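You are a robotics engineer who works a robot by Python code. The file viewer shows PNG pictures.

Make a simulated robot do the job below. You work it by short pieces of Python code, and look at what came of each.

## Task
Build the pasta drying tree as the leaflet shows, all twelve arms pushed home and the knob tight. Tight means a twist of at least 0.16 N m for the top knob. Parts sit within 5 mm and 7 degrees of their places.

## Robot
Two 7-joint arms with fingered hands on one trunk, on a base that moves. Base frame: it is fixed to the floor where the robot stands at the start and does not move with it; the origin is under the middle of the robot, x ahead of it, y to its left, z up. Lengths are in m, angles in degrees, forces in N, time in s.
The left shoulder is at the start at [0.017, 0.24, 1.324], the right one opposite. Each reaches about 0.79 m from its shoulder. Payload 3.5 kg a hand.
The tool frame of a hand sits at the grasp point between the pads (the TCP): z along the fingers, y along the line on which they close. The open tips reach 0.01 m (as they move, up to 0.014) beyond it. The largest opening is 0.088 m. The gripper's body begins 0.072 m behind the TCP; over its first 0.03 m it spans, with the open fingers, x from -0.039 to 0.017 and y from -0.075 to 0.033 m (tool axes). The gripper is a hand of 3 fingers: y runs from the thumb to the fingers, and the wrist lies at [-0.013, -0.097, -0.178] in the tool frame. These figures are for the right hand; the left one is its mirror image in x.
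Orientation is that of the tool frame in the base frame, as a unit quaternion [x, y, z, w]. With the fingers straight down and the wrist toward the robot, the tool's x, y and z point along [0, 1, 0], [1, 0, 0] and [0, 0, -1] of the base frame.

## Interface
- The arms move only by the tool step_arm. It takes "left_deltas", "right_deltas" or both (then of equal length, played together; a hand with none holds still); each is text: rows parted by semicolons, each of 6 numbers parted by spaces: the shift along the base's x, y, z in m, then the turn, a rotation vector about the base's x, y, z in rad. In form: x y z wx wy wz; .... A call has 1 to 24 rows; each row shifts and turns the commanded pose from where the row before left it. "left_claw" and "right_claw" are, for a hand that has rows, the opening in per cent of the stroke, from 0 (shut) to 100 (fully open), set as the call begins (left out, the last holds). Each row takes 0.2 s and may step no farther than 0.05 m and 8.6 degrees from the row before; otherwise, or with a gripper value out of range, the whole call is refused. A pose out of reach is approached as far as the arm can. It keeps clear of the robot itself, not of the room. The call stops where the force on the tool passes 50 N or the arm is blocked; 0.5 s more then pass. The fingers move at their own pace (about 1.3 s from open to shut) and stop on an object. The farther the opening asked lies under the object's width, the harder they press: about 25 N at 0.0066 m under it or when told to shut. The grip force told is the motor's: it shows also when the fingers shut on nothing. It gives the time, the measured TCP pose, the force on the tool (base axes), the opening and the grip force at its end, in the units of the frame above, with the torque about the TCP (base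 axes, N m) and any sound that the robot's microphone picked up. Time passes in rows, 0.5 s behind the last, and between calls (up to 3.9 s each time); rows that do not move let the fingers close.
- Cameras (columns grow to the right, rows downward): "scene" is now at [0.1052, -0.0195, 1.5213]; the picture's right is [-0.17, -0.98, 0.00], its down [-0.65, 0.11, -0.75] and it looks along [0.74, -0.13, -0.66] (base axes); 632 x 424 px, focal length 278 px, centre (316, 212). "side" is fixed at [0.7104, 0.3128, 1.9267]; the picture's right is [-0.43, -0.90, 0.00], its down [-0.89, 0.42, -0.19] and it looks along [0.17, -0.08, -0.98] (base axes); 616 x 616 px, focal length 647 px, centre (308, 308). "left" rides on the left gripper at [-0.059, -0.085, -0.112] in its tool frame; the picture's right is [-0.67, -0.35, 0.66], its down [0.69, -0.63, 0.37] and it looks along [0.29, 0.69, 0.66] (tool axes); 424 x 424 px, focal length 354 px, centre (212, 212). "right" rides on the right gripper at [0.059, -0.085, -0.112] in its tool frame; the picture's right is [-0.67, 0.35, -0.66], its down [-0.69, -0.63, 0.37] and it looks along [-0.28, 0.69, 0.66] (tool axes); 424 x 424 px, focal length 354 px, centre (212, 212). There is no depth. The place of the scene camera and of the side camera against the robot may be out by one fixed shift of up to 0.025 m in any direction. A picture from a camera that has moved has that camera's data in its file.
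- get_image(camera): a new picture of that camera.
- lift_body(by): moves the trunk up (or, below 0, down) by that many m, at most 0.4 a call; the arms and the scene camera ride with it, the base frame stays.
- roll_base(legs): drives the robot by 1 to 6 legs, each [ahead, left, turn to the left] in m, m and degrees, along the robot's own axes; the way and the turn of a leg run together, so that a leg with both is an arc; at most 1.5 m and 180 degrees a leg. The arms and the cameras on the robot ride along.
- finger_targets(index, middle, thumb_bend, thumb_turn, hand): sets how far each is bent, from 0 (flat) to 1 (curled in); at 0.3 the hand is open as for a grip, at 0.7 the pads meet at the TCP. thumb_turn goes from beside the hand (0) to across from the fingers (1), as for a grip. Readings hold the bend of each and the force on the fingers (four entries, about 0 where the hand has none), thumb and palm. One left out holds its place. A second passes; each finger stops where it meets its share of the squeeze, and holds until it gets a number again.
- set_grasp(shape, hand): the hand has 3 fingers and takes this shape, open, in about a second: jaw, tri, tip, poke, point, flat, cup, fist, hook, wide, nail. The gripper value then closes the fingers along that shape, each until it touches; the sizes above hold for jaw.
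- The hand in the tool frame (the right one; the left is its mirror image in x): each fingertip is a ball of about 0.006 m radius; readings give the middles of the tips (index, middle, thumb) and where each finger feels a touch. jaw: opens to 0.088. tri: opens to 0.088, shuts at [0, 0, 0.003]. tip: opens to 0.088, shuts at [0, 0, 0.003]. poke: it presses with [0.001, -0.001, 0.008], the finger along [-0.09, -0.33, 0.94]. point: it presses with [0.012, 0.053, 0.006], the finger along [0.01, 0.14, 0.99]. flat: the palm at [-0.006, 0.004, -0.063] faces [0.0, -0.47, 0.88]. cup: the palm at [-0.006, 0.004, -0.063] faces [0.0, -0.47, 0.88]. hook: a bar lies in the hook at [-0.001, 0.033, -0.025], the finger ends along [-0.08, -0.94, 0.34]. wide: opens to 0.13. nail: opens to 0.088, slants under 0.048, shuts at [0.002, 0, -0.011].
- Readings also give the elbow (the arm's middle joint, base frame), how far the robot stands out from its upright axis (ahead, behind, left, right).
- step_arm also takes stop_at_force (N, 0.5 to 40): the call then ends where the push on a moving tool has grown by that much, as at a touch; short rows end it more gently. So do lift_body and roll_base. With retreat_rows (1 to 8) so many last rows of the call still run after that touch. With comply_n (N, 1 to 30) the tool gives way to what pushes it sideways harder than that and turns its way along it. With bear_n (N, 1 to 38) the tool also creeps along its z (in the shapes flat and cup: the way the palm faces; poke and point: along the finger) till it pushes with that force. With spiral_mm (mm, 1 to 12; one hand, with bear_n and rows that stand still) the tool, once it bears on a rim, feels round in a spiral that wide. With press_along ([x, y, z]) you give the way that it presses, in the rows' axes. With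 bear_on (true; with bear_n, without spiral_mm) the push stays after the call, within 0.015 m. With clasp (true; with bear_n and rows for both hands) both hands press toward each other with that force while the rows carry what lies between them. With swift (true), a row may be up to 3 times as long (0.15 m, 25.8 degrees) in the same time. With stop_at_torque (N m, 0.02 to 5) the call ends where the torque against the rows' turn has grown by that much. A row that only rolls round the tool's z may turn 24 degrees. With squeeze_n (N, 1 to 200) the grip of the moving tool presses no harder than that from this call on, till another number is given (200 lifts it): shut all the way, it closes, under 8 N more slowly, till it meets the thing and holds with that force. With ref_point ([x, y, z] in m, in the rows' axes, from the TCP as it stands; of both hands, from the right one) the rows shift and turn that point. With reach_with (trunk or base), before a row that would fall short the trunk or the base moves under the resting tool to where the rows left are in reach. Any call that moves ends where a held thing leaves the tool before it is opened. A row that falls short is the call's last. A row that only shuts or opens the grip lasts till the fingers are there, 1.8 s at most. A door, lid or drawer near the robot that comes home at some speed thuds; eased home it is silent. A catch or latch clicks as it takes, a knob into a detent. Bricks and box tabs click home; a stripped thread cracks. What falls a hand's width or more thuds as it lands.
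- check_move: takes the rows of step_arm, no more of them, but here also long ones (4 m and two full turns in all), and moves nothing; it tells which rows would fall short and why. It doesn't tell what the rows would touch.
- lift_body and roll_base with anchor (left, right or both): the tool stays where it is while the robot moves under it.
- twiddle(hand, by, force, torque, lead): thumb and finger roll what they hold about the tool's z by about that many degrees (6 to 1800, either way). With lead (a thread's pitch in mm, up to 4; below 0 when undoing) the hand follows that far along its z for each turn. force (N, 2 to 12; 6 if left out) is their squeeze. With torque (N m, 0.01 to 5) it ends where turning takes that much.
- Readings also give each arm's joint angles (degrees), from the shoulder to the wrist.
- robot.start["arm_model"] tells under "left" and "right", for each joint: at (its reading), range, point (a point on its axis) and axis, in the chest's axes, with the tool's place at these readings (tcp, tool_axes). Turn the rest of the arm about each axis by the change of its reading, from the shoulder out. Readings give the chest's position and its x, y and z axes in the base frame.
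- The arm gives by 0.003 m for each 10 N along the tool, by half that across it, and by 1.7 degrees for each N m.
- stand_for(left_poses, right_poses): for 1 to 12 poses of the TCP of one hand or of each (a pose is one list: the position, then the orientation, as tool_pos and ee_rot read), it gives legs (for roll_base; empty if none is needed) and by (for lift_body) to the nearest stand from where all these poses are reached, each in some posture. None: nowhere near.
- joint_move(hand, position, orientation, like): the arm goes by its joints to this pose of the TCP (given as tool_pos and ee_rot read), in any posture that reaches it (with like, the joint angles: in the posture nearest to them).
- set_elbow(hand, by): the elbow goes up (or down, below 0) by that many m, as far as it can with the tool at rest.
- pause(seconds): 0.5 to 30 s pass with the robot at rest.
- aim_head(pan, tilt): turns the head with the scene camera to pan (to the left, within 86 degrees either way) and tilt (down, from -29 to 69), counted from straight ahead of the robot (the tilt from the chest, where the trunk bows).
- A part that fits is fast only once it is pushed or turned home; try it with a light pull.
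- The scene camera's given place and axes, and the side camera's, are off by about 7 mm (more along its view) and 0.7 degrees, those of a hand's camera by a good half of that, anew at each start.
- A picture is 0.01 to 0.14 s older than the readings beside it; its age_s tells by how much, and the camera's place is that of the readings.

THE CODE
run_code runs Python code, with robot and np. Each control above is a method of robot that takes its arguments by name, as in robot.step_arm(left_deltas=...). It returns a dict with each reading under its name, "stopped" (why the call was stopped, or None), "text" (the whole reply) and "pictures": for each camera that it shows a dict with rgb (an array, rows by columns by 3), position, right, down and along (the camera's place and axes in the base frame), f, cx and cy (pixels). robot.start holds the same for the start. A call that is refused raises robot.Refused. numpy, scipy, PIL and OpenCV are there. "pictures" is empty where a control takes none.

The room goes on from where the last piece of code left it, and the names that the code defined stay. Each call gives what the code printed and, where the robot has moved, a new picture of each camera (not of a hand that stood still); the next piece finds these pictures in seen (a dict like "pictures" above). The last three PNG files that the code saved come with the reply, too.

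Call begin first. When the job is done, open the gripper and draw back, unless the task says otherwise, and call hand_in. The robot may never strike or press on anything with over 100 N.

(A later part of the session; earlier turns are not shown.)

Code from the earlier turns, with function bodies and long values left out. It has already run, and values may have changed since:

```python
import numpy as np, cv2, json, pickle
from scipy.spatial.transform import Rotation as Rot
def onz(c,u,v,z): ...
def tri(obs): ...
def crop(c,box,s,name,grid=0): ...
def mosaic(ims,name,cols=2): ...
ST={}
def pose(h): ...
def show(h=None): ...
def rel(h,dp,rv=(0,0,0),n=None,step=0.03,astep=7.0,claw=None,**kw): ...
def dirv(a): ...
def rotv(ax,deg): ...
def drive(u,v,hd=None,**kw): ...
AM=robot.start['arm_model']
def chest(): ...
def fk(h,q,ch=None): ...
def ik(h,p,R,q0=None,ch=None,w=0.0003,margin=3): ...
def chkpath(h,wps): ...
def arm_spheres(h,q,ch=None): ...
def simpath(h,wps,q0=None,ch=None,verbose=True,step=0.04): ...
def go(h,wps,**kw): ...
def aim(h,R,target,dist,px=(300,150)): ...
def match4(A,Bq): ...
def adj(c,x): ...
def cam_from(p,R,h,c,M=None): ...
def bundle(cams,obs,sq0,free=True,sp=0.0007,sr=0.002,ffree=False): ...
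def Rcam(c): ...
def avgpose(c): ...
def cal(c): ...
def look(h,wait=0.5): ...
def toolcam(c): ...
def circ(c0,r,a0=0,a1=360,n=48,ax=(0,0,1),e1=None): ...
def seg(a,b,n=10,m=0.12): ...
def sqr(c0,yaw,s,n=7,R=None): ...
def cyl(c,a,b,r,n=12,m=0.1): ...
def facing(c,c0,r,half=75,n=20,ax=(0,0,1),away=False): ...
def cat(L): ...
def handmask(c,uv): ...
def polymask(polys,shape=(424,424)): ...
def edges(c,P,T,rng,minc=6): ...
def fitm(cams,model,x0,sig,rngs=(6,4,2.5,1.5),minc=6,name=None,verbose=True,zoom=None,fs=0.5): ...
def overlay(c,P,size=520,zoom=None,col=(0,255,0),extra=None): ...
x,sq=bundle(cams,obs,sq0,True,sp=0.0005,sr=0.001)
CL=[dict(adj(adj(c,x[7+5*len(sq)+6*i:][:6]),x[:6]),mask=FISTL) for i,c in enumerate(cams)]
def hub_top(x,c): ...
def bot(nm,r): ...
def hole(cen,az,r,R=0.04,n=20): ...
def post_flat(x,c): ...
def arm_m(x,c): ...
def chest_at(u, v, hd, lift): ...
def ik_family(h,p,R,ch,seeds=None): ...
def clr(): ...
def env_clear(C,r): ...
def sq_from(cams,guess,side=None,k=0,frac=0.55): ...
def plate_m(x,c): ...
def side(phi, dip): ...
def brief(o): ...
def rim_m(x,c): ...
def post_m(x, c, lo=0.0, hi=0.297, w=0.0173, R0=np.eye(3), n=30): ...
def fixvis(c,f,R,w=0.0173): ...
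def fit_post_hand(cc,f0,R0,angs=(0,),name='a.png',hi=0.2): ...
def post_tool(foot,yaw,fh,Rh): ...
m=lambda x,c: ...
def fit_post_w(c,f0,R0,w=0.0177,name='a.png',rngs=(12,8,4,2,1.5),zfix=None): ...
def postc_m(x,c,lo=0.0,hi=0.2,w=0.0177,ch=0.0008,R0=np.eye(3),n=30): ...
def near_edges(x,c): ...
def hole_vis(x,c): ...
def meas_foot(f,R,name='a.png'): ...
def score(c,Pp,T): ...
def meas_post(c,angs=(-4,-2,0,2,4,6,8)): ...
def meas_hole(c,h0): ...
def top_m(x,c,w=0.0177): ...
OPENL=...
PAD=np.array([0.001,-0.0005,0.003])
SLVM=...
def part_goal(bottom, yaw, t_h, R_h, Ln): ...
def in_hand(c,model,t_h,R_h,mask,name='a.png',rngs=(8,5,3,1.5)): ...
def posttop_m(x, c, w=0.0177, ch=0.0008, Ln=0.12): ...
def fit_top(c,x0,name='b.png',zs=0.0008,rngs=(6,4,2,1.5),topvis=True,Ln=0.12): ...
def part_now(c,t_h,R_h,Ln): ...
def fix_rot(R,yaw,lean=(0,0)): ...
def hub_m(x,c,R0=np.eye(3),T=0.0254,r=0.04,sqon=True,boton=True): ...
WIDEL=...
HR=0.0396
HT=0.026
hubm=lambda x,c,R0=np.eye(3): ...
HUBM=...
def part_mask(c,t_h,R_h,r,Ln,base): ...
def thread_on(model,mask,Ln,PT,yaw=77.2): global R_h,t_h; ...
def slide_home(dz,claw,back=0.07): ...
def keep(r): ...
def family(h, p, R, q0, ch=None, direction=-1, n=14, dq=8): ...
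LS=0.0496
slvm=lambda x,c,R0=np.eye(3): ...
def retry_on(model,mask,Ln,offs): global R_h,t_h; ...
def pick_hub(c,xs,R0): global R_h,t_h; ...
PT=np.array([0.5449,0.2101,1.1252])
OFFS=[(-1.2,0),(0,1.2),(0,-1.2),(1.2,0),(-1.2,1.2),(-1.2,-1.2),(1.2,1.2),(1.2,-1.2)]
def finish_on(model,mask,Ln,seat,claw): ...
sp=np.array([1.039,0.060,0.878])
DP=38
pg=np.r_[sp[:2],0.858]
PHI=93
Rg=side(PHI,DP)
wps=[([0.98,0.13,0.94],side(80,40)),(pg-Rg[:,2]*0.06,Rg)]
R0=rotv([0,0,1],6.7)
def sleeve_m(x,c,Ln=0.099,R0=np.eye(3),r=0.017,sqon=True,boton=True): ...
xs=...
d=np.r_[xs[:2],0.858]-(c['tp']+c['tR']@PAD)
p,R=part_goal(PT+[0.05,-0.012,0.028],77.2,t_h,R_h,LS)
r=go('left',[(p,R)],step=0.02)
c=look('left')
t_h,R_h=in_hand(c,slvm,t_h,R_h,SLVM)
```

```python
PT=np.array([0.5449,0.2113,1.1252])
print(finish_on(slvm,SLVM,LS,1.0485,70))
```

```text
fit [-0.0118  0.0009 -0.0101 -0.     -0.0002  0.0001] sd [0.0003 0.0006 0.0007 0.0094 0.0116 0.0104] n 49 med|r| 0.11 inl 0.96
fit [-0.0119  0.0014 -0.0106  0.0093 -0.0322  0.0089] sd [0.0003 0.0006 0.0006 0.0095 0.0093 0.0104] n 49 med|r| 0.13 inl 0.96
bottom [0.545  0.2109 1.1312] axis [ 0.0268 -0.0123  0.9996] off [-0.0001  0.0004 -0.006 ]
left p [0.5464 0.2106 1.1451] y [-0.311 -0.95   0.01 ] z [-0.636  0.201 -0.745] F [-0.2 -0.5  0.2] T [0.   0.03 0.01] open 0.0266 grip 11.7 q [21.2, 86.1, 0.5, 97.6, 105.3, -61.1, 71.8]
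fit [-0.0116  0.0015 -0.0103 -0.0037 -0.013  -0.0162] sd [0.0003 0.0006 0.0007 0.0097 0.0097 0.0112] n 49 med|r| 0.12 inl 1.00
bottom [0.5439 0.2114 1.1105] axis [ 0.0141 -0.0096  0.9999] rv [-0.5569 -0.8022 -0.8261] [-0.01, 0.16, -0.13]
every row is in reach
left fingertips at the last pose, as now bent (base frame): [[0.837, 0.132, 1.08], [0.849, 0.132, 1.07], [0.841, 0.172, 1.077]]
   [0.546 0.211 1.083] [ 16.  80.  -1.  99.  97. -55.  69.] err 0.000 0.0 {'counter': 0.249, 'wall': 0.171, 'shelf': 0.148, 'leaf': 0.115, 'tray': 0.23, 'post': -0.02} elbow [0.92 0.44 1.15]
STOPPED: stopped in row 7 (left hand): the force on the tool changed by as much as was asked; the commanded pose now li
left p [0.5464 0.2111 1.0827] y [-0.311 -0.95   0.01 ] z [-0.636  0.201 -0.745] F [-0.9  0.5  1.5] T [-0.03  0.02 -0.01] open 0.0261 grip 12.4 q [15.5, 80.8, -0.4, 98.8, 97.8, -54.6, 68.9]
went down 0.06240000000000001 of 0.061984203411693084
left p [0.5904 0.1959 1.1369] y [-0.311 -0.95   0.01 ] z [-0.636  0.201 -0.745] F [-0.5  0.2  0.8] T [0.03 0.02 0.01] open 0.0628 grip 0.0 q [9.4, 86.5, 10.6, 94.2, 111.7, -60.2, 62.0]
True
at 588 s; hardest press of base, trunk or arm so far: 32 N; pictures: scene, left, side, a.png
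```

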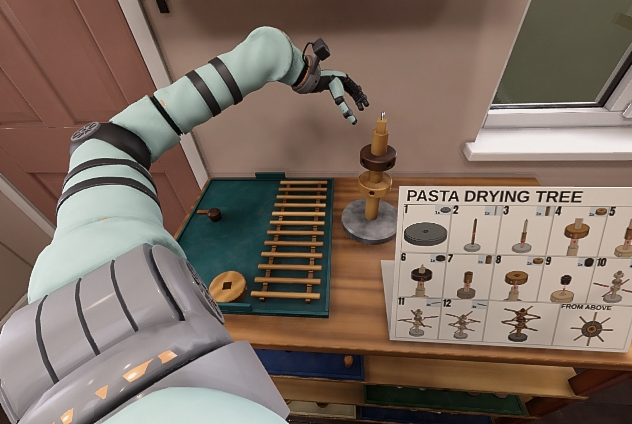

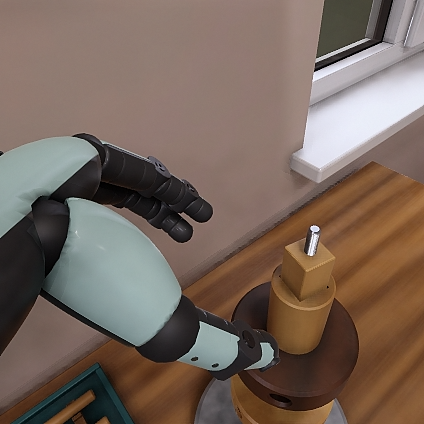

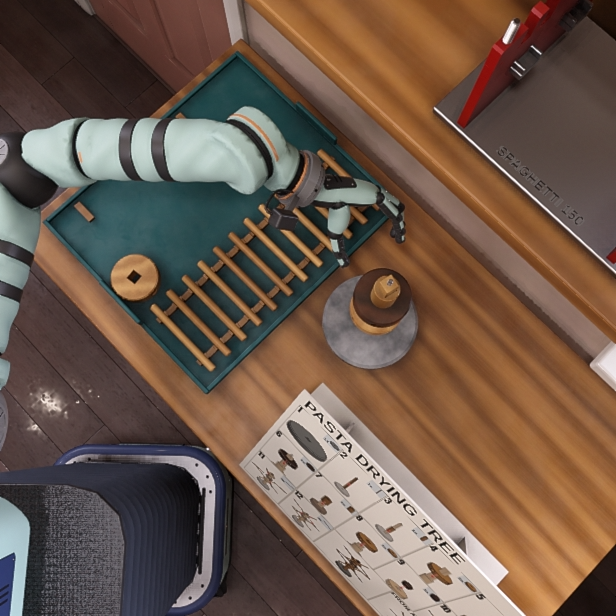

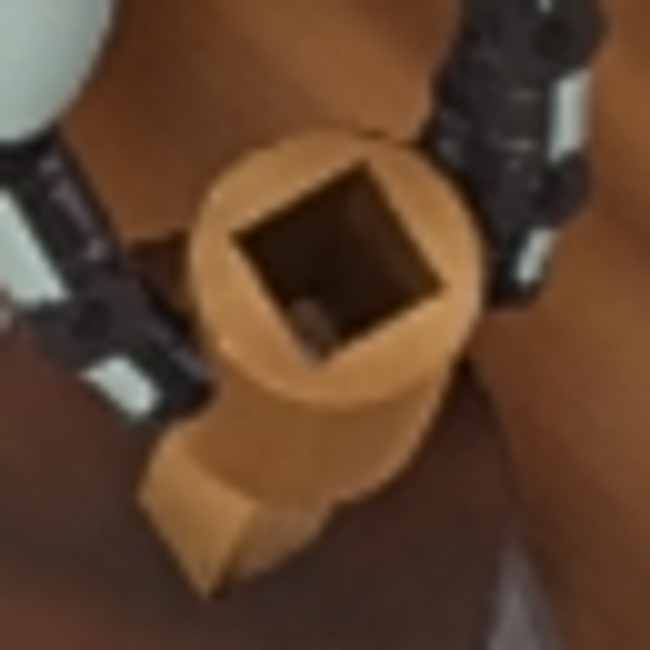

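```python
hp=sq['hubB'][:3]; PHI=53; DP=66; Rg=side(PHI,DP); pg=np.r_[hp[:2],0.8445]
r=go('left',[([0.68,0.21,1.12],side(-5,48)),([0.82,0.27,1.02],side(25,58))])
r=drive(0.60,0.96,anchor='left'); show('left')
wps=[(pg+dirv(PHI)*0.015+[0,0,0.07],Rg)]
simpath('left',wps+[(pg,Rg)]); print(chkpath('left',wps+[(pg,Rg)]))
r=go('left',wps,claw=100); show('left'); clr()
c=look('left'); c['mask']=WIDEL
R0=rotv([0,0,1],sq['hubB'][3])
xs=fitm([c],lambda x,c: hubm(x,c,R0=R0),np.r_[hp,0,0,0],[.004,.004,.002,1e-5,1e-5,.03],rngs=(10,6,3,1.5),name='a.png')
mosaic([crop(CL[6],(280,120,424,300),3.5,None,20),crop(CL[7],(240,260,424,424),3.5,None,20)],'b.png')
```

```text
left p [0.8184 0.2703 1.0178] y [ 0.421 -0.907  0.001] z [-0.479 -0.223 -0.849] F [-0.3  0.4 -0.1] T [-0.01 -0.01 -0.01] open 0.0628 grip 0.1 q [-34.6, 64.1, 45.1, 108.7, 72.0, -68.2, 95.1]
   [0.882 0.454 0.915] [-49.  33.  36. 139.  42. -92. 130.] err 0.000 0.0 {'counter': 0.082, 'wall': 0.286, 'shelf': 0.299, 'leaf': 0.249, 'tray': 0.048, 'post': 0.221} elbow [1.02 0.82 1.06]
   [0.873 0.442 0.844] [-43.  31.  25. 129.  28. -83. 129.] err 0.000 0.0 {'counter': 0.012, 'wall': 0.432, 'shelf': 0.488, 'leaf': 0.251, 'tray': -0.016, 'post': 0.29} elbow [1.   0.81 1.03]
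every row is in reach
left fingertips at the last pose, as now bent (base frame): [[1.112, 0.457, 0.844], [1.117, 0.471, 0.839], [1.043, 0.486, 0.842]]
left p [0.8825 0.4554 0.9154] y [ 0.796 -0.606 -0.003] z [-0.25  -0.325 -0.912] F [ 1.  -0.  -0.1] T [-0.01  0.01 -0.02] open 0.0815 grip 0.1 q [-50.3, 34.0, 35.7, 139.4, 42.5, -90.6, 130.5]
left {'counter': 0.084, 'wall': 0.446, 'shelf': 0.441, 'leaf': 0.275, 'tray': 0.05, 'post': 0.309} elbow [1.02 0.82 1.07]
right {'counter': 0.331, 'wall': 0.734, 'shelf': 0.6, 'leaf': 0.322, 'tray': 0.536, 'post': 0.572} elbow [0.36 1.01 0.92]
fit [ 0.8736  0.4429  0.8534  0.     -0.      0.0002] sd [0.0001 0.0001 0.0003 0.     0.     0.0117] n 76 med|r| 0.12 inl 0.96
at 596 s; hardest press of base, trunk or arm so far: 32 N; pictures: scene, right, left, side, a.png, b.png
```

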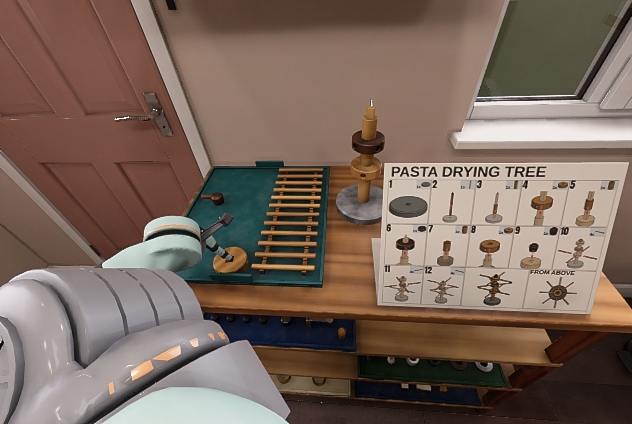

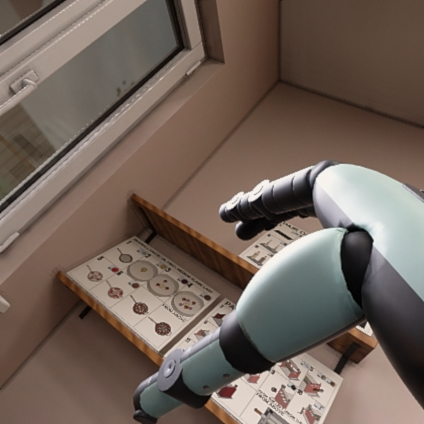

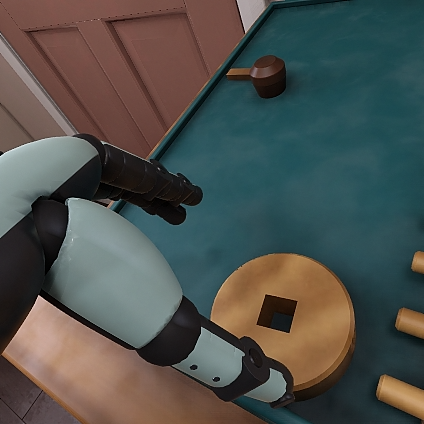

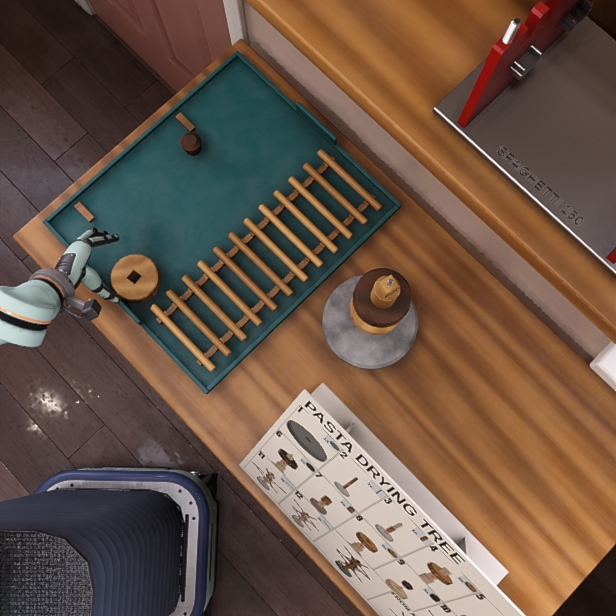

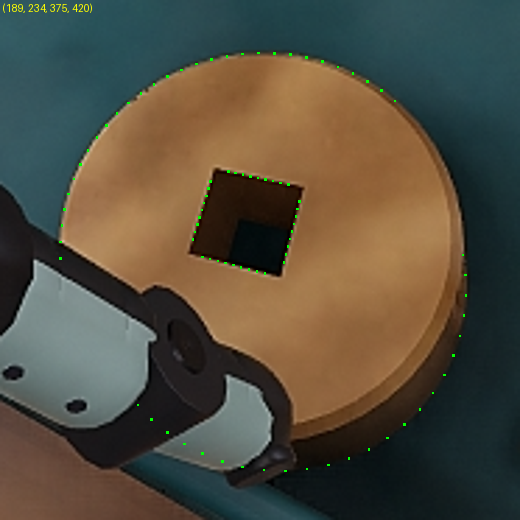

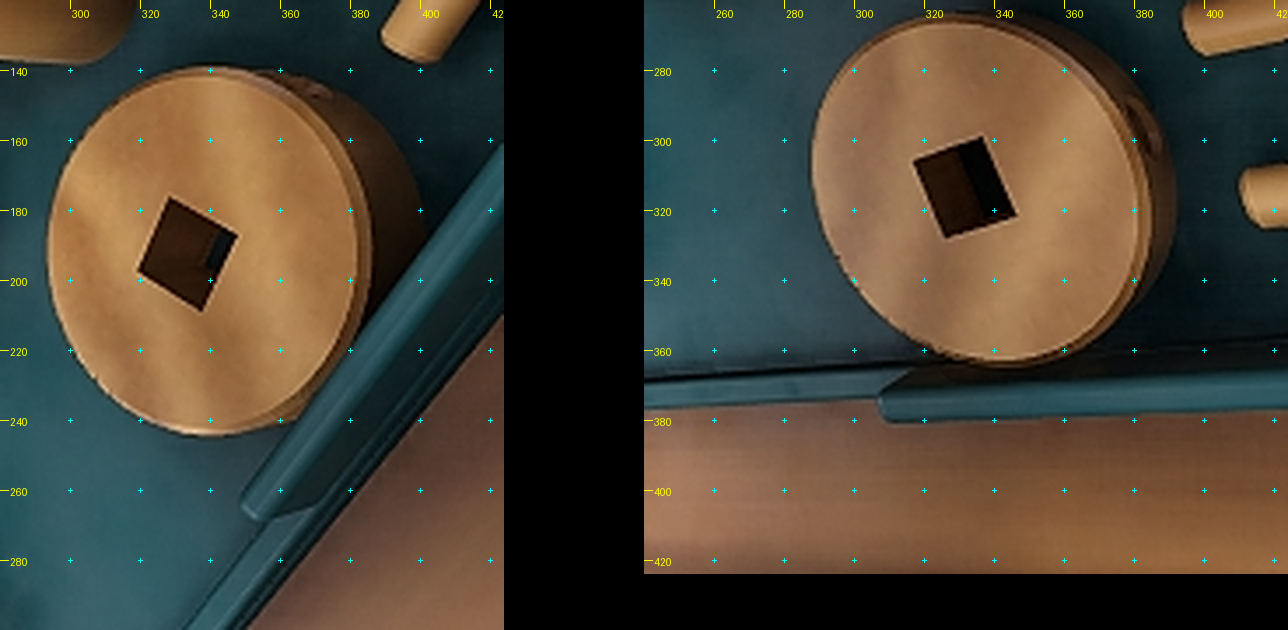

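```python
print('handle',tri([(CL[6],349.5,264),(CL[7],307.5,372.5)]),'arm0 end',onz(c,382,388,0.8445),onz(CL[7],412,316,0.8445))
PHI=62; DP=80; Rg=side(PHI,DP)
simpath('left',[(pg+[0,0,0.05],Rg),(pg,Rg)])
for st in [(0.60,0.96,-135,-0.1),(0.60,0.888,-135,-0.1)]:
  for ph in (40.5,-49.5):
    for z in (1.175,1.12):
      for o in ik_family('left',np.r_[PT[:2],z],side(ph,DP),chest_at(*st),([0,80,20,100,90,-70,100],)): print(st,ph,z,brief(o))
```

```text
handle (array([0.9054, 0.4846, 0.8568]), [array([ 0.2, -0.2]), array([-0.3,  0.1])]) arm0 end [0.8162 0.4549 0.8445] [0.817  0.452  0.8445]
   [0.873 0.442 0.895] [ -32.   37.   30.  133.   58. -130.  146.] err 0.000 0.0 {'counter': 0.062, 'wall': 0.436, 'shelf': 0.414, 'leaf': 0.228, 'tray': 0.028, 'post': 0.245} elbow [0.99 0.74 1.01]
   [0.873 0.442 0.844] [ -33.   37.   22.  127.   47. -117.  144.] err 0.000 0.0 {'counter': 0.012, 'wall': 0.436, 'shelf': 0.45, 'leaf': 0.225, 'tray': -0.016, 'post': 0.245} elbow [0.99 0.75 1.01]
(0.6, 0.96, -135, -0.1) 40.5 1.175 [  71.   64.  -29.   73.   96. -150.  149.] e0.000/0.1 coun 0.33 wall 0.19 shel 0.08 leaf 0.15 tray 0.30 post 0.03
(0.6, 0.96, -135, -0.1) 40.5 1.12 [  62.   61.  -22.   77.   87. -146.  147.] e0.000/0.1 coun 0.29 wall 0.19 shel 0.10 leaf 0.12 tray 0.26 post -0.02
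(0.6, 0.96, -135, -0.1) -49.5 1.175 [  61.   65.   -1.   60.  105. -114.   31.] e0.000/0.1 coun 0.31 wall 0.19 shel 0.01 leaf 0.16 tray 0.27 post 0.03
(0.6, 0.96, -135, -0.1) -49.5 1.12 [  52.   64.   -0.   65.  102. -105.   27.] e0.000/0.1 coun 0.28 wall 0.19 shel 0.06 leaf 0.14 tray 0.24 post -0.02
(0.6, 0.888, -135, -0.1) 40.5 1.175 [  84.   80.  -57.   94.  120. -145.  169.] e0.000/0.2 coun 0.34 wall 0.19 shel 0.08 leaf 0.15 tray 0.32 post 0.03
(0.6, 0.888, -135, -0.1) 40.5 1.12 [  72.   78.  -51.   97.  112. -141.  169.] e0.000/0.2 coun 0.29 wall 0.19 shel 0.10 leaf 0.12 tray 0.26 post -0.02
(0.6, 0.888, -135, -0.1) -49.5 1.175 [  47.   73.   -1.   85.  115. -109.   46.] e0.000/0.0 coun 0.30 wall 0.19 shel 0.01 leaf 0.16 tray 0.26 post 0.03
(0.6, 0.888, -135, -0.1) -49.5 1.12 [  38.   72.    1.   89.  109. -101.   42.] e0.000/0.0 coun 0.27 wall 0.19 shel 0.06 leaf 0.14 tray 0.24 post -0.02
at 596 s; hardest press of base, trunk or arm so far: 32 N; pictures: none, as the robot has not moved
```

```python
print(xs, pg, PAD, HR, HT, OFFS)
print(R0)
show()
tgt=np.r_[xs[:2],xs[2]-0.012]-Rg@PAD+[0,0,0.06]
r=go('left',[(tgt,Rg)]); show('left')
c=look('left'); c['mask']=WIDEL if False else OPENL
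xs=fitm([c],lambda x,c: hubm(x,c,R0=R0),np.r_[xs[:3],0,0,0],[.004,.004,.0008,.01,.01,.05],rngs=(8,5,3,1.5),name='a.png')
```

```text
[ 0.8736  0.4429  0.8534  0.     -0.      0.0002] [0.8725 0.4415 0.8445] [ 0.001  -0.0005  0.003 ] 0.0396 0.026 [(-1.2, 0), (0, 1.2), (0, -1.2), (1.2, 0), (-1.2, 1.2), (-1.2, -1.2), (1.2, 1.2), (1.2, -1.2)]
[[ 0.9886 -0.1504  0.    ]
 [ 0.1504  0.9886  0.    ]
 [ 0.      0.      1.    ]]
left p [0.8826 0.4553 0.9155] y [ 0.795 -0.607 -0.001] z [-0.249 -0.324 -0.913] F [ 0.   0.6 -0.4] T [0.   0.   0.01] open 0.0815 grip 0.1 q [-50.2, 34.1, 35.7, 139.3, 42.6, -90.7, 130.5]
right p [0.088  0.7269 1.1414] y [-0.301 -0.304  0.904] z [-0.645 -0.634 -0.427] F [-0.7 -0.3  0.2] T [-0.01 -0.01  0.02] open 0.0877 grip 0.0 q [18.6, -4.8, 1.6, 131.4, 7.0, -49.4, 11.5]
base [   0.5992    0.962  -135.2   ] trunk [-0.278, 0.176] t 596.3
left p [0.8713 0.4417 0.904 ] y [ 0.887 -0.461  0.001] z [-0.078 -0.152 -0.985] F [0.3 0.1 0.1] T [0.03 0.01 0.02] open 0.0815 grip 0.0 q [-34.4, 41.4, 30.8, 134.0, 63.9, -131.6, 151.6]
fit [0.873  0.4429 0.8525 0.007  0.0002 0.0045] sd [0.0001 0.0001 0.0002 0.0069 0.0038 0.0136] n 68 med|r| 0.09 inl 0.88
at 600 s; hardest press of base, trunk or arm so far: 32 N; pictures: scene, left, side, a.png
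```

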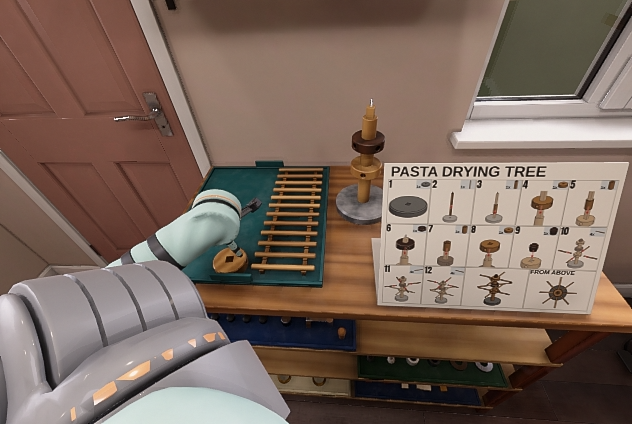

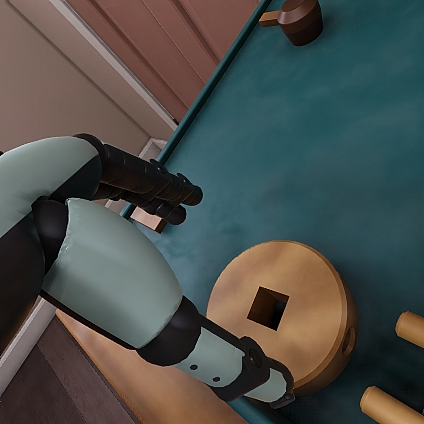

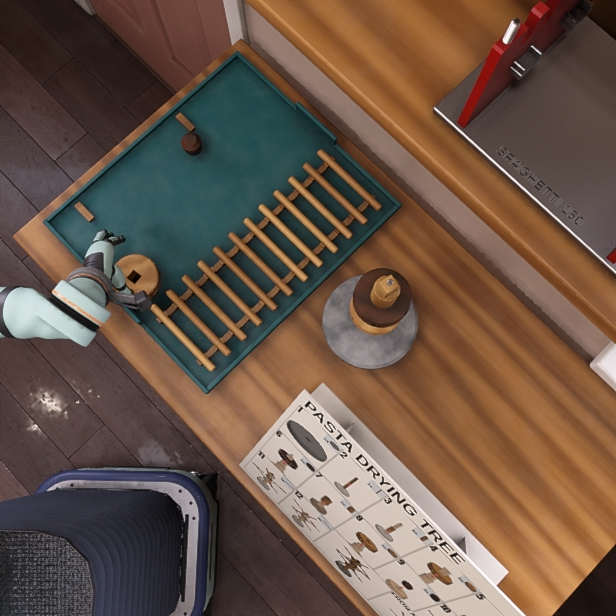

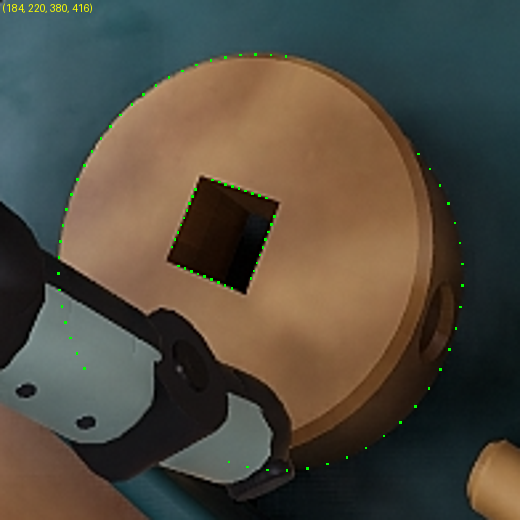

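```python
pick_hub(c,xs,R0)
print(t_h, R_h)
```

```text
left p [0.8722 0.4406 0.844 ] y [ 0.887 -0.463  0.002] z [-0.078 -0.154 -0.985] F [ 0.1 -0.1  0.5] T [-0.03  0.02 -0.03] open 0.0815 grip 0.0 q [-34.9, 40.3, 21.3, 126.9, 48.9, -116.7, 147.7]
[19.3, 7.8, 0.1, 0.0, 27.3, 0.0] [[-0.0067, 0.0412, -0.0026], [0.0081, 0.0403, 0.0023], [-0.0002, -0.0373, -0.0038]]
left p [0.8724 0.4401 0.9632] y [ 0.886 -0.464  0.002] z [-0.078 -0.154 -0.985] F [ 0.3 -0.2  0. ] T [-0.02 -0.02  0.  ] open 0.0739 grip 25.1 q [-36.0, 48.6, 40.9, 138.7, 86.4, -146.3, 163.9]
fit [-0.0013  0.0027 -0.008  -0.0007 -0.0177  0.0136] sd [0.0001 0.0001 0.0002 0.0048 0.0068 0.0108] n 61 med|r| 0.11 inl 0.98
[-0.0013  0.0027 -0.008 ] [[ 0.5761  0.8017 -0.1593]
 [ 0.8125 -0.5829  0.0051]
 [-0.0888 -0.1323 -0.9872]]
at 610 s; hardest press of base, trunk or arm so far: 32 N; pictures: scene, left, side, a.png
```

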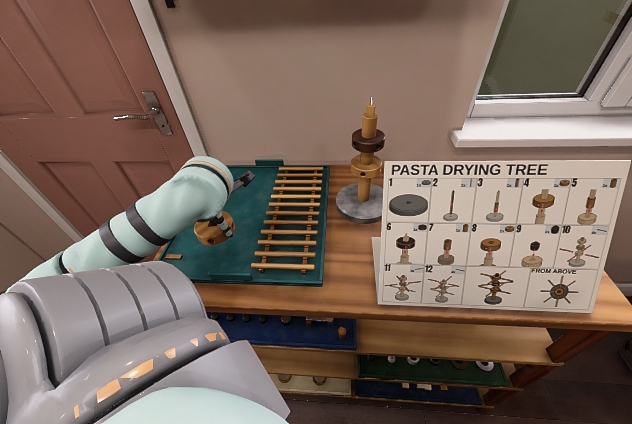

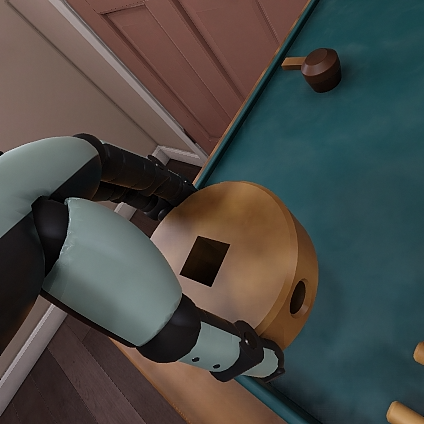

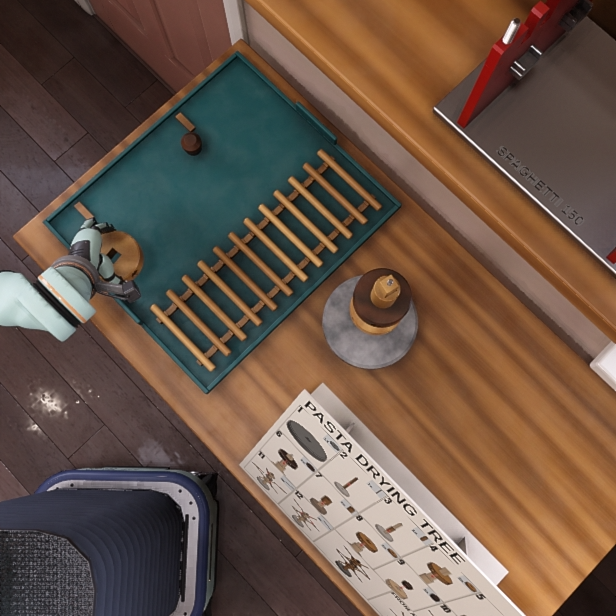

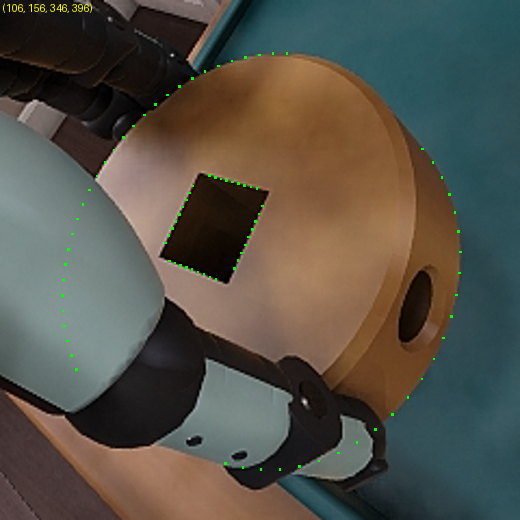

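```python
print(np.array(AM['left']['range']))
Rp=pose('left')[1]@R_h; print(np.degrees(np.arctan2(Rp[1,0],Rp[0,0])))
Rput=rotv([0,0,1],77.2-90)@R_h.T; print(Rput[:,1],Rput[:,2], np.degrees(np.arctan2(Rput[1,1],Rput[0,1]))+90)
pput=PT+[0,0,HT]-Rput@t_h
pl=aim('left',Rput,PT,0.20,px=(375,215)); print(pput,pl)
wps=[(np.array([0.80,0.38,1.06]),Rput),(np.array([0.70,0.30,1.19]),Rput),(pl,Rput)]
simpath('left',wps+[(pput+[0,0,0.03],Rput),(pput-[0,0,0.027],Rput)])
print(chkpath('left',wps+[(pput+[0,0,0.03],Rput),(pput-[0,0,0.027],Rput)]))
```

```text
[[ -66.  170.]
 [ -23.  147.]
 [-147.  147.]
 [   2.  144.]
 [-164.  164.]
 [-164.  164.]
 [-172.  172.]]
8.026881873978725
[ 0.6632 -0.7484  0.0051] [-0.1159 -0.1094 -0.9872] 41.5448590143358
[0.5432 0.2133 1.1431] [0.5923 0.2661 1.1795]
   [0.8  0.38 1.06] [ -25.   69.   46.  132.  105. -146.  154.] err 0.000 0.0 {'counter': 0.165, 'wall': 0.361, 'shelf': 0.278, 'leaf': 0.192, 'tray': 0.131, 'post': 0.187} elbow [1.   0.61 1.12]
   [0.7  0.3  1.19] [ -17.  113.   35.  103.  118. -122.  147.] err 0.000 0.0 {'counter': 0.261, 'wall': 0.281, 'shelf': 0.14, 'leaf': 0.178, 'tray': 0.227, 'post': 0.118} elbow [0.91 0.54 1.32]
   [0.592 0.266 1.18 ] [-40. 139.  41.  84. 121. -99. 140.] err 0.000 0.0 {'counter': 0.348, 'wall': 0.248, 'shelf': 0.121, 'leaf': 0.12, 'tray': 0.314, 'post': 0.044} elbow [0.79 0.53 1.38]
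   [0.543 0.213 1.173] [-63. 144.  67.  66. 111. -97. 134.] err 0.004 5.0 {'counter': 0.341, 'wall': 0.197, 'shelf': 0.091, 'leaf': 0.142, 'tray': 0.313, 'post': 0.027} elbow [0.75 0.5  1.34]
   [0.543 0.213 1.116] [-63. 144.  58.  71. 109. -85. 136.] err 0.006 6.0 {'counter': 0.284, 'wall': 0.197, 'shelf': 0.119, 'leaf': 0.114, 'tray': 0.258, 'post': -0.016} elbow [0.75 0.5  1.33]
left hand would fall short: row 4, 5 (row 4: joint 1, 2 at its end (1 is at the shoulder); short by 0.007 m and 0.0 degrees; another posture of the arm reaches the last pose; with reach_with the robot looks for a place from which the rows are in reach)
left fingertips at the last pose, as now bent (base frame): [[0.875, 0.126, 1.116], [0.882, 0.139, 1.113], [0.804, 0.173, 1.114]]
at 610 s; hardest press of base, trunk or arm so far: 32 N; pictures: scene, side
```

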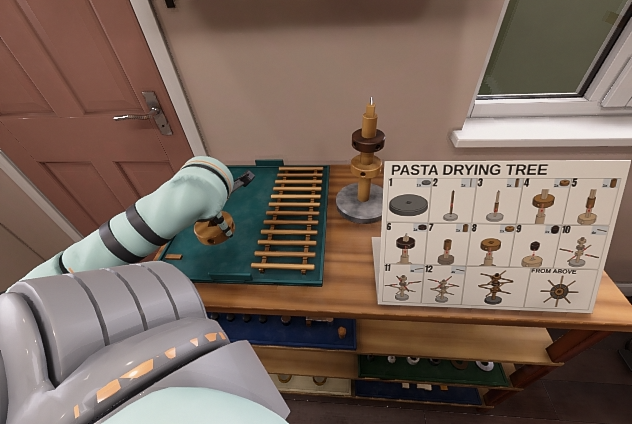

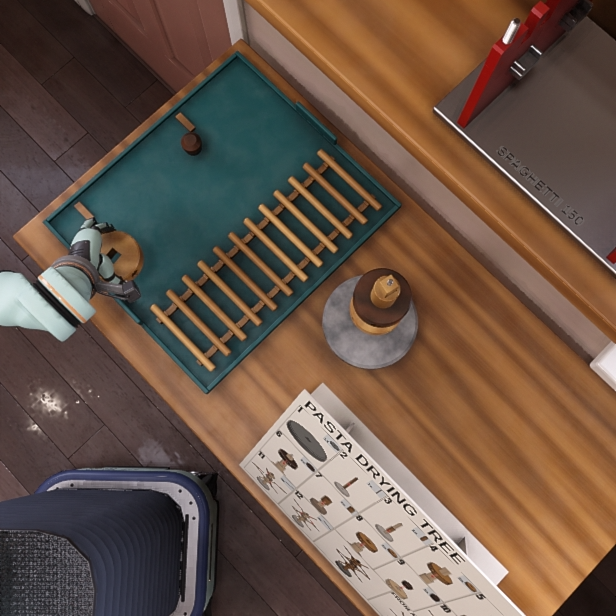

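```python
for p in [np.array([0.80,0.38,1.06]),np.array([0.72,0.30,1.12]),np.array([0.68,0.28,1.18]),pl,pput+[0,0,0.03],pput-[0,0,0.027]]:
    print(p)
    for s_ in ([71,64,-29,73,96,-150,149],[40,70,-10,100,100,-150,149],[10,80,15,100,100,-140,149]):
        q,e,ea=ik('left',p,Rput,s_); print('   ',q.round(0),'%.3f %.1f'%(e,ea),env_clear(*arm_spheres('left',q)),fk('left',q)[2][3].round(2))
```

```text
[0.8  0.38 1.06]
    [ 69. 135. -82. 135.  88. -83. 143.] 0.000 0.1 {'counter': 0.228, 'wall': 0.361, 'shelf': 0.277, 'leaf': 0.191, 'tray': 0.194, 'post': 0.187} [0.98 0.64 1.34]
    [ 51. 137. -70. 135.  88. -74. 144.] 0.000 0.1 {'counter': 0.228, 'wall': 0.361, 'shelf': 0.277, 'leaf': 0.191, 'tray': 0.194, 'post': 0.187} [0.96 0.64 1.37]
    [ -22.   67.   45.  132.  107. -150.  155.] 0.000 0.0 {'counter': 0.228, 'wall': 0.361, 'shelf': 0.278, 'leaf': 0.192, 'tray': 0.194, 'post': 0.187} [0.99 0.61 1.11]
[0.72 0.3  1.12]
    [  12.   83.   17.  112.  115. -155.  162.] 0.000 0.0 {'counter': 0.288, 'wall': 0.281, 'shelf': 0.179, 'leaf': 0.164, 'tray': 0.254, 'post': 0.119} [0.92 0.52 1.17]
    [  11.   84.   17.  112.  114. -152.  160.] 0.000 0.0 {'counter': 0.288, 'wall': 0.281, 'shelf': 0.179, 'leaf': 0.164, 'tray': 0.254, 'post': 0.119} [0.92 0.52 1.18]
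    [   7.   89.   17.  111.  110. -141.  155.] 0.000 0.0 {'counter': 0.288, 'wall': 0.281, 'shelf': 0.179, 'leaf': 0.164, 'tray': 0.254, 'post': 0.119} [0.93 0.52 1.2 ]
[0.68 0.28 1.18]
    [  52.  100.  -27.  103.  117. -135.  153.] 0.000 0.0 {'counter': 0.348, 'wall': 0.261, 'shelf': 0.132, 'leaf': 0.162, 'tray': 0.314, 'post': 0.089} [0.89 0.51 1.27]
    [  42.   93.  -12.  102.  120. -149.  160.] 0.000 0.0 {'counter': 0.348, 'wall': 0.261, 'shelf': 0.132, 'leaf': 0.162, 'tray': 0.314, 'post': 0.089} [0.88 0.49 1.24]
    [  41.   92.  -10.  102.  121. -152.  161.] 0.000 0.1 {'counter': 0.345, 'wall': 0.261, 'shelf': 0.133, 'leaf': 0.162, 'tray': 0.314, 'post': 0.089} [0.88 0.49 1.24]
[0.5923 0.2661 1.1795]
    [  72.   82.  -42.   93.  120. -152.  167.] 0.000 0.0 {'counter': 0.348, 'wall': 0.247, 'shelf': 0.121, 'leaf': 0.12, 'tray': 0.314, 'post': 0.044} [0.81 0.46 1.25]
    [  70.   81.  -38.   93.  121. -156.  169.] 0.000 0.1 {'counter': 0.348, 'wall': 0.247, 'shelf': 0.121, 'leaf': 0.12, 'tray': 0.314, 'post': 0.044} [0.81 0.46 1.24]
    [  70.   81.  -38.   93.  121. -156.  169.] 0.000 0.1 {'counter': 0.348, 'wall': 0.247, 'shelf': 0.121, 'leaf': 0.12, 'tray': 0.314, 'post': 0.044} [0.81 0.46 1.24]
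[0.5432 0.2133 1.1731]
    [  73.   63.  -31.   72.   98. -152.  152.] 0.000 0.0 {'counter': 0.331, 'wall': 0.195, 'shelf': 0.078, 'leaf': 0.146, 'tray': 0.298, 'post': 0.027} [0.72 0.45 1.21]
    [  70.   59.  -21.   71.   95. -161.  154.] 0.000 0.0 {'counter': 0.312, 'wall': 0.195, 'shelf': 0.078, 'leaf': 0.146, 'tray': 0.278, 'post': 0.027} [0.71 0.45 1.19]
    [  70.   58.  -20.   71.   95. -161.  154.] 0.000 0.1 {'counter': 0.311, 'wall': 0.195, 'shelf': 0.078, 'leaf': 0.146, 'tray': 0.277, 'post': 0.027} [0.71 0.45 1.19]
[0.5432 0.2133 1.1161]
    [  65.   63.  -30.   76.   91. -144.  150.] 0.000 0.0 {'counter': 0.284, 'wall': 0.195, 'shelf': 0.108, 'leaf': 0.119, 'tray': 0.258, 'post': -0.016} [0.74 0.45 1.18]
    [  62.   58.  -20.   75.   87. -151.  150.] 0.000 0.0 {'counter': 0.278, 'wall': 0.195, 'shelf': 0.108, 'leaf': 0.116, 'tray': 0.244, 'post': -0.016} [0.72 0.45 1.16]
    [  60.   54.  -13.   75.   83. -155.  149.] 0.000 0.0 {'counter': 0.264, 'wall': 0.195, 'shelf': 0.108, 'leaf': 0.109, 'tray': 0.23, 'post': -0.016} [0.71 0.46 1.15]
at 610 s; hardest press of base, trunk or arm so far: 32 N; pictures: none, as the robot has not moved
```

```python
print(chest())
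for (u,v,hd,l) in [(0.5992,0.962,-135.2,0.0),(0.5992,0.962,-135.2,0.07),(0.55,0.90,-135.2,0.0)]:
    ch=chest_at(u,v,hd,l); print(u,v,hd,l,ch[0])
    q,e,ea=ik('left',*pose('left'),None,ch); print(q.round(0),e,ea)
    simpath('left',wps+[(pput+[0,0,0.03],Rput),(pput-[0,0,0.027],Rput)],q0=q,ch=ch)
```

```text
(array([0.6039, 0.9617, 1.2006]), array([[-0.7057,  0.706 , -0.06  ],
       [-0.7033, -0.7082, -0.0617],
       [-0.086 , -0.0013,  0.9963]]))
0.5992 0.962 -135.2 0.0 [0.6162 0.9789 1.304 ]
[ -36.   48.   19.  126.   56. -120.  154.] 1.8264595204050963e-05 0.02974903416798143
   [0.8  0.38 1.06] [ -25.   62.   24.  127.   73. -124.  141.] err 0.000 0.0 {'counter': 0.163, 'wall': 0.361, 'shelf': 0.278, 'leaf': 0.192, 'tray': 0.129, 'post': 0.187} elbow [1.   0.64 1.18]
   [0.7  0.3  1.19] [  19.   83.   -2.  108.  103. -140.  156.] err 0.000 0.0 {'counter': 0.261, 'wall': 0.281, 'shelf': 0.14, 'leaf': 0.178, 'tray': 0.227, 'post': 0.118} elbow [0.91 0.52 1.28]
   [0.592 0.266 1.18 ] [  45.   65.  -21.   92.   97. -151.  161.] err 0.000 0.0 {'counter': 0.348, 'wall': 0.248, 'shelf': 0.121, 'leaf': 0.12, 'tray': 0.314, 'post': 0.044} elbow [0.8  0.48 1.25]
   [0.543 0.213 1.173] [  58.   56.  -29.   69.   77. -133.  141.] err 0.000 0.0 {'counter': 0.341, 'wall': 0.195, 'shelf': 0.078, 'leaf': 0.146, 'tray': 0.314, 'post': 0.027} elbow [0.73 0.47 1.26]
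   [0.543 0.213 1.116] [  53.   55.  -31.   69.   71. -124.  140.] err 0.000 0.0 {'counter': 0.284, 'wall': 0.195, 'shelf': 0.108, 'leaf': 0.119, 'tray': 0.258, 'post': -0.016} elbow [0.74 0.48 1.24]
0.5992 0.962 -135.2 0.07 [0.6169 0.9795 1.374 ]
[ -33.   48.    7.  115.   43. -106.  153.] 2.297497608816764e-05 0.03592237873684624
   [0.8  0.38 1.06] [ -25.   60.   12.  121.   58. -109.  138.] err 0.000 0.0 {'counter': 0.163, 'wall': 0.361, 'shelf': 0.278, 'leaf': 0.192, 'tray': 0.129, 'post': 0.187} elbow [1.   0.65 1.24]
   [0.7  0.3  1.19] [  12.   72.   -0.  109.   88. -136.  151.] err 0.000 0.0 {'counter': 0.261, 'wall': 0.281, 'shelf': 0.14, 'leaf': 0.178, 'tray': 0.227, 'post': 0.118} elbow [0.91 0.53 1.29]
   [0.592 0.266 1.18 ] [  36.   57.  -16.   91.   79. -141.  152.] err 0.000 0.0 {'counter': 0.348, 'wall': 0.248, 'shelf': 0.121, 'leaf': 0.12, 'tray': 0.314, 'post': 0.044} elbow [0.8  0.5  1.27]
   [0.543 0.213 1.173] [  50.   51.  -25.   68.   65. -124.  137.] err 0.000 0.0 {'counter': 0.341, 'wall': 0.195, 'shelf': 0.078, 'leaf': 0.146, 'tray': 0.314, 'post': 0.027} elbow [0.73 0.48 1.29]
   [0.543 0.213 1.116] [  47.   49.  -29.   65.   59. -114.  135.] err 0.000 0.0 {'counter': 0.284, 'wall': 0.195, 'shelf': 0.108, 'leaf': 0.119, 'tray': 0.258, 'post': -0.016} elbow [0.73 0.49 1.27]
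0.55 0.9 -135.2 0.0 [0.567  0.9169 1.304 ]
[ -53.   43.   24.  133.   48. -108.  148.] 2.3624597037130898e-05 0.04872877363941888
   [0.8  0.38 1.06] [ -47.   59.   36.  138.   69. -113.  138.] err 0.000 0.0 {'counter': 0.163, 'wall': 0.361, 'shelf': 0.278, 'leaf': 0.192, 'tray': 0.129, 'post': 0.187} elbow [1.   0.65 1.22]
   [0.7  0.3  1.19] [ -36.   97.   41.  122.  104. -120.  155.] err 0.000 0.0 {'counter': 0.261, 'wall': 0.281, 'shelf': 0.14, 'leaf': 0.178, 'tray': 0.227, 'post': 0.118} elbow [0.93 0.52 1.36]
   [0.592 0.266 1.18 ] [-51. 130.  41. 106. 106. -93. 156.] err 0.000 0.0 {'counter': 0.348, 'wall': 0.248, 'shelf': 0.121, 'leaf': 0.12, 'tray': 0.314, 'post': 0.044} elbow [0.8  0.48 1.46]
   [0.543 0.213 1.173] [-62. 143.  46.  85. 109. -84. 146.] err 0.000 0.0 {'counter': 0.341, 'wall': 0.195, 'shelf': 0.078, 'leaf': 0.146, 'tray': 0.314, 'post': 0.027} elbow [0.73 0.46 1.45]
   [0.543 0.213 1.116] [-63. 144.  37.  90. 100. -67. 148.] err 0.006 5.2 {'counter': 0.286, 'wall': 0.196, 'shelf': 0.111, 'leaf': 0.116, 'tray': 0.259, 'post': -0.016} elbow [0.73 0.46 1.45]
at 610 s; hardest press of base, trunk or arm so far: 32 N; pictures: none, as the robot has not moved
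```

```python
r=keep(robot.lift_body(by=0.15,anchor='left')); show()
t=chkpath('left',wps+[(pput+[0,0,0.03],Rput),(pput-[0,0,0.027],Rput)]); print(t)
if 'short' not in t:
    r=go('left',wps); show('left')
    c=look('left'); 
    t_h,R_h=in_hand(c,hubm,t_h,R_h,HUBM)
    c['mask']=part_mask(c,t_h,R_h,0.042,HT,HUBM)
    xt=fit_top(c,np.r_[PT,77.2,0,0],Ln=0.024)
```

```text
left p [0.8739 0.4416 0.9627] y [ 0.886 -0.464  0.002] z [-0.078 -0.154 -0.985] F [-0.2 -0.2 -0.9] T [-0.01  0.03  0.02] open 0.0739 grip 24.9 q [-33.1, 42.3, 13.0, 119.4, 44.1, -112.7, 148.9]
right p [0.0902 0.7264 1.2893] y [-0.299 -0.305  0.904] z [-0.644 -0.635 -0.427] F [-0.9  0.5 -0.2] T [0.01 0.01 0.01] open 0.0877 grip 0.0 q [16.8, -4.9, 1.8, 125.7, 6.3, -46.1, 10.8]
base [   0.5992    0.962  -135.2   ] trunk [-0.428, 0.026] t 613.0
every row is in reach
left fingertips at the last pose, as now bent (base frame): [[0.874, 0.124, 1.115], [0.882, 0.137, 1.113], [0.803, 0.171, 1.114]]
left p [0.5919 0.2641 1.1802] y [ 0.659 -0.752  0.006] z [-0.118 -0.111 -0.987] F [-0.2 -0.3 -0.3] T [ 0.    0.   -0.01] open 0.0728 grip 24.9 q [39.4, 60.2, -19.2, 91.9, 85.2, -143.8, 155.5]
fit [-0.0012  0.0024 -0.008   0.0072 -0.0158 -0.    ] sd [0.0001 0.0002 0.0002 0.0045 0.0066 0.0111] n 62 med|r| 0.14 inl 0.97
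fit [ 0.5403  0.2166  1.1365 77.2197 -0.0623 -0.408 ] sd [0.0004 0.001  0.0013 0.298  0.0156 0.057 ] n 66 med|r| 0.63 inl 0.55
at 618 s; hardest press of base, trunk or arm so far: 32 N; pictures: scene, right, left, side, a.png, b.png
```

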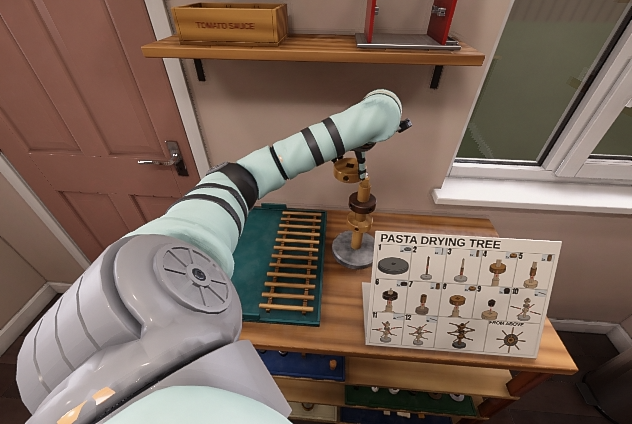

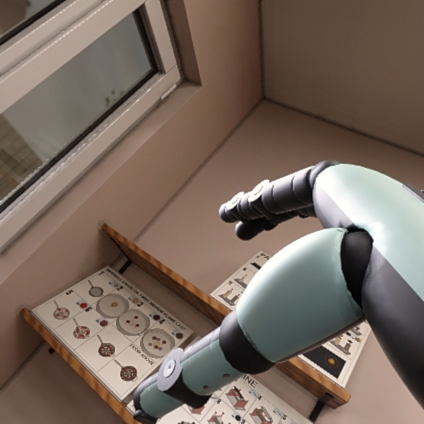

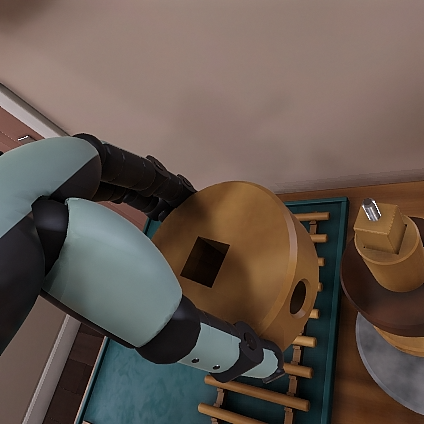

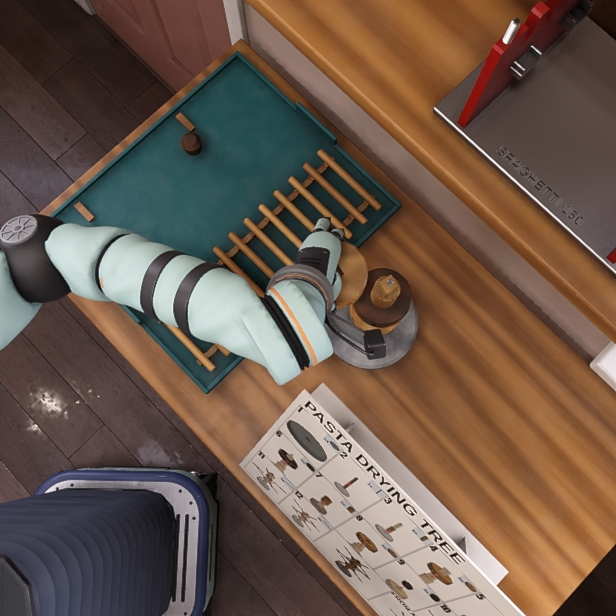

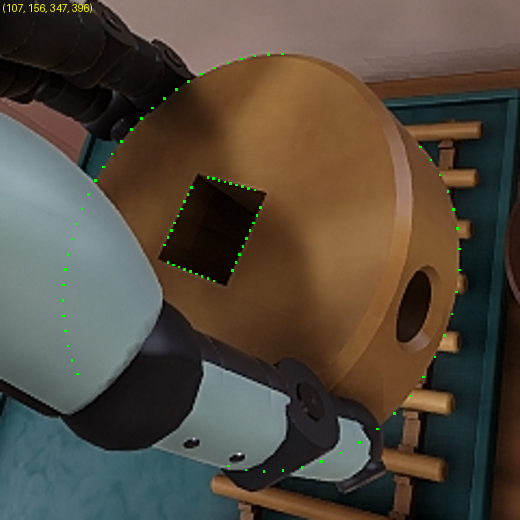

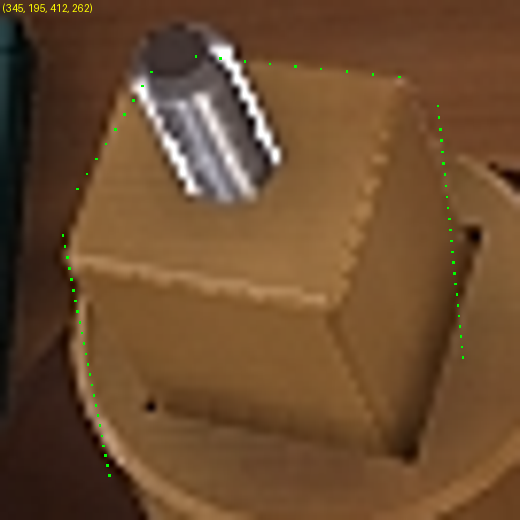

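```python
k=520/67
Q=np.array([(70,258),(332,305),(410,78)])/k+[345,195]
for z in (1.1235,1.125,1.1265):
    P=np.array([onz(c,u,v,z) for u,v in Q]); print(z,(P[0]+P[2])/2,np.linalg.norm(P[1]-P[0]),np.linalg.norm(P[2]-P[1]),np.degrees(np.arctan2(*(P[1]-P[0])[[1,0]]))%90,np.degrees(np.arctan2(*(P[2]-P[1])[[1,0]]))%90)
Qb=np.array([(150,406),(414,459),(478,235)])/k+[345,195]
for z in (1.096,1.098,1.100):
    P=np.array([onz(c,u,v,z) for u,v in Qb]); print(z,(P[0]+P[2])/2,np.linalg.norm(P[1]-P[0]),np.linalg.norm(P[2]-P[1]))
print('stud top',[onz(c,*(np.array([172,52])/k+[345,195]),z) for z in (1.139,1.141,1.143)])
mosaic([overlay(c,np.vstack([sqr(PT,77.2,0.0177)[0]]),zoom=80)],'a.png',1)
```

```text
1.1235 [0.5439 0.2113 1.1235] 0.016888402124480013 0.016924766672974472 76.85695432472383 75.99895631062073
1.125 [0.5435 0.2121 1.125 ] 0.016744123848297602 0.01678017773303997 76.85695432472392 75.99895631062073
1.1265 [0.5432 0.2129 1.1265] 0.016599845572115197 0.016635588793105522 76.85695432472392 75.99895631062077
1.096 [0.5445 0.2098 1.096 ] 0.018451133118357815 0.018095200094289006
1.098 [0.5441 0.2107 1.098 ] 0.01826942155244126 0.017916993849522566
1.1 [0.5437 0.2116 1.1   ] 0.01808770998652459 0.017738787604756147
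stud top [array([0.5445, 0.211 , 1.139 ]), array([0.544 , 0.2122, 1.141 ]), array([0.5435, 0.2133, 1.143 ])]
at 618 s; hardest press of base, trunk or arm so far: 32 N; pictures: a.png
```

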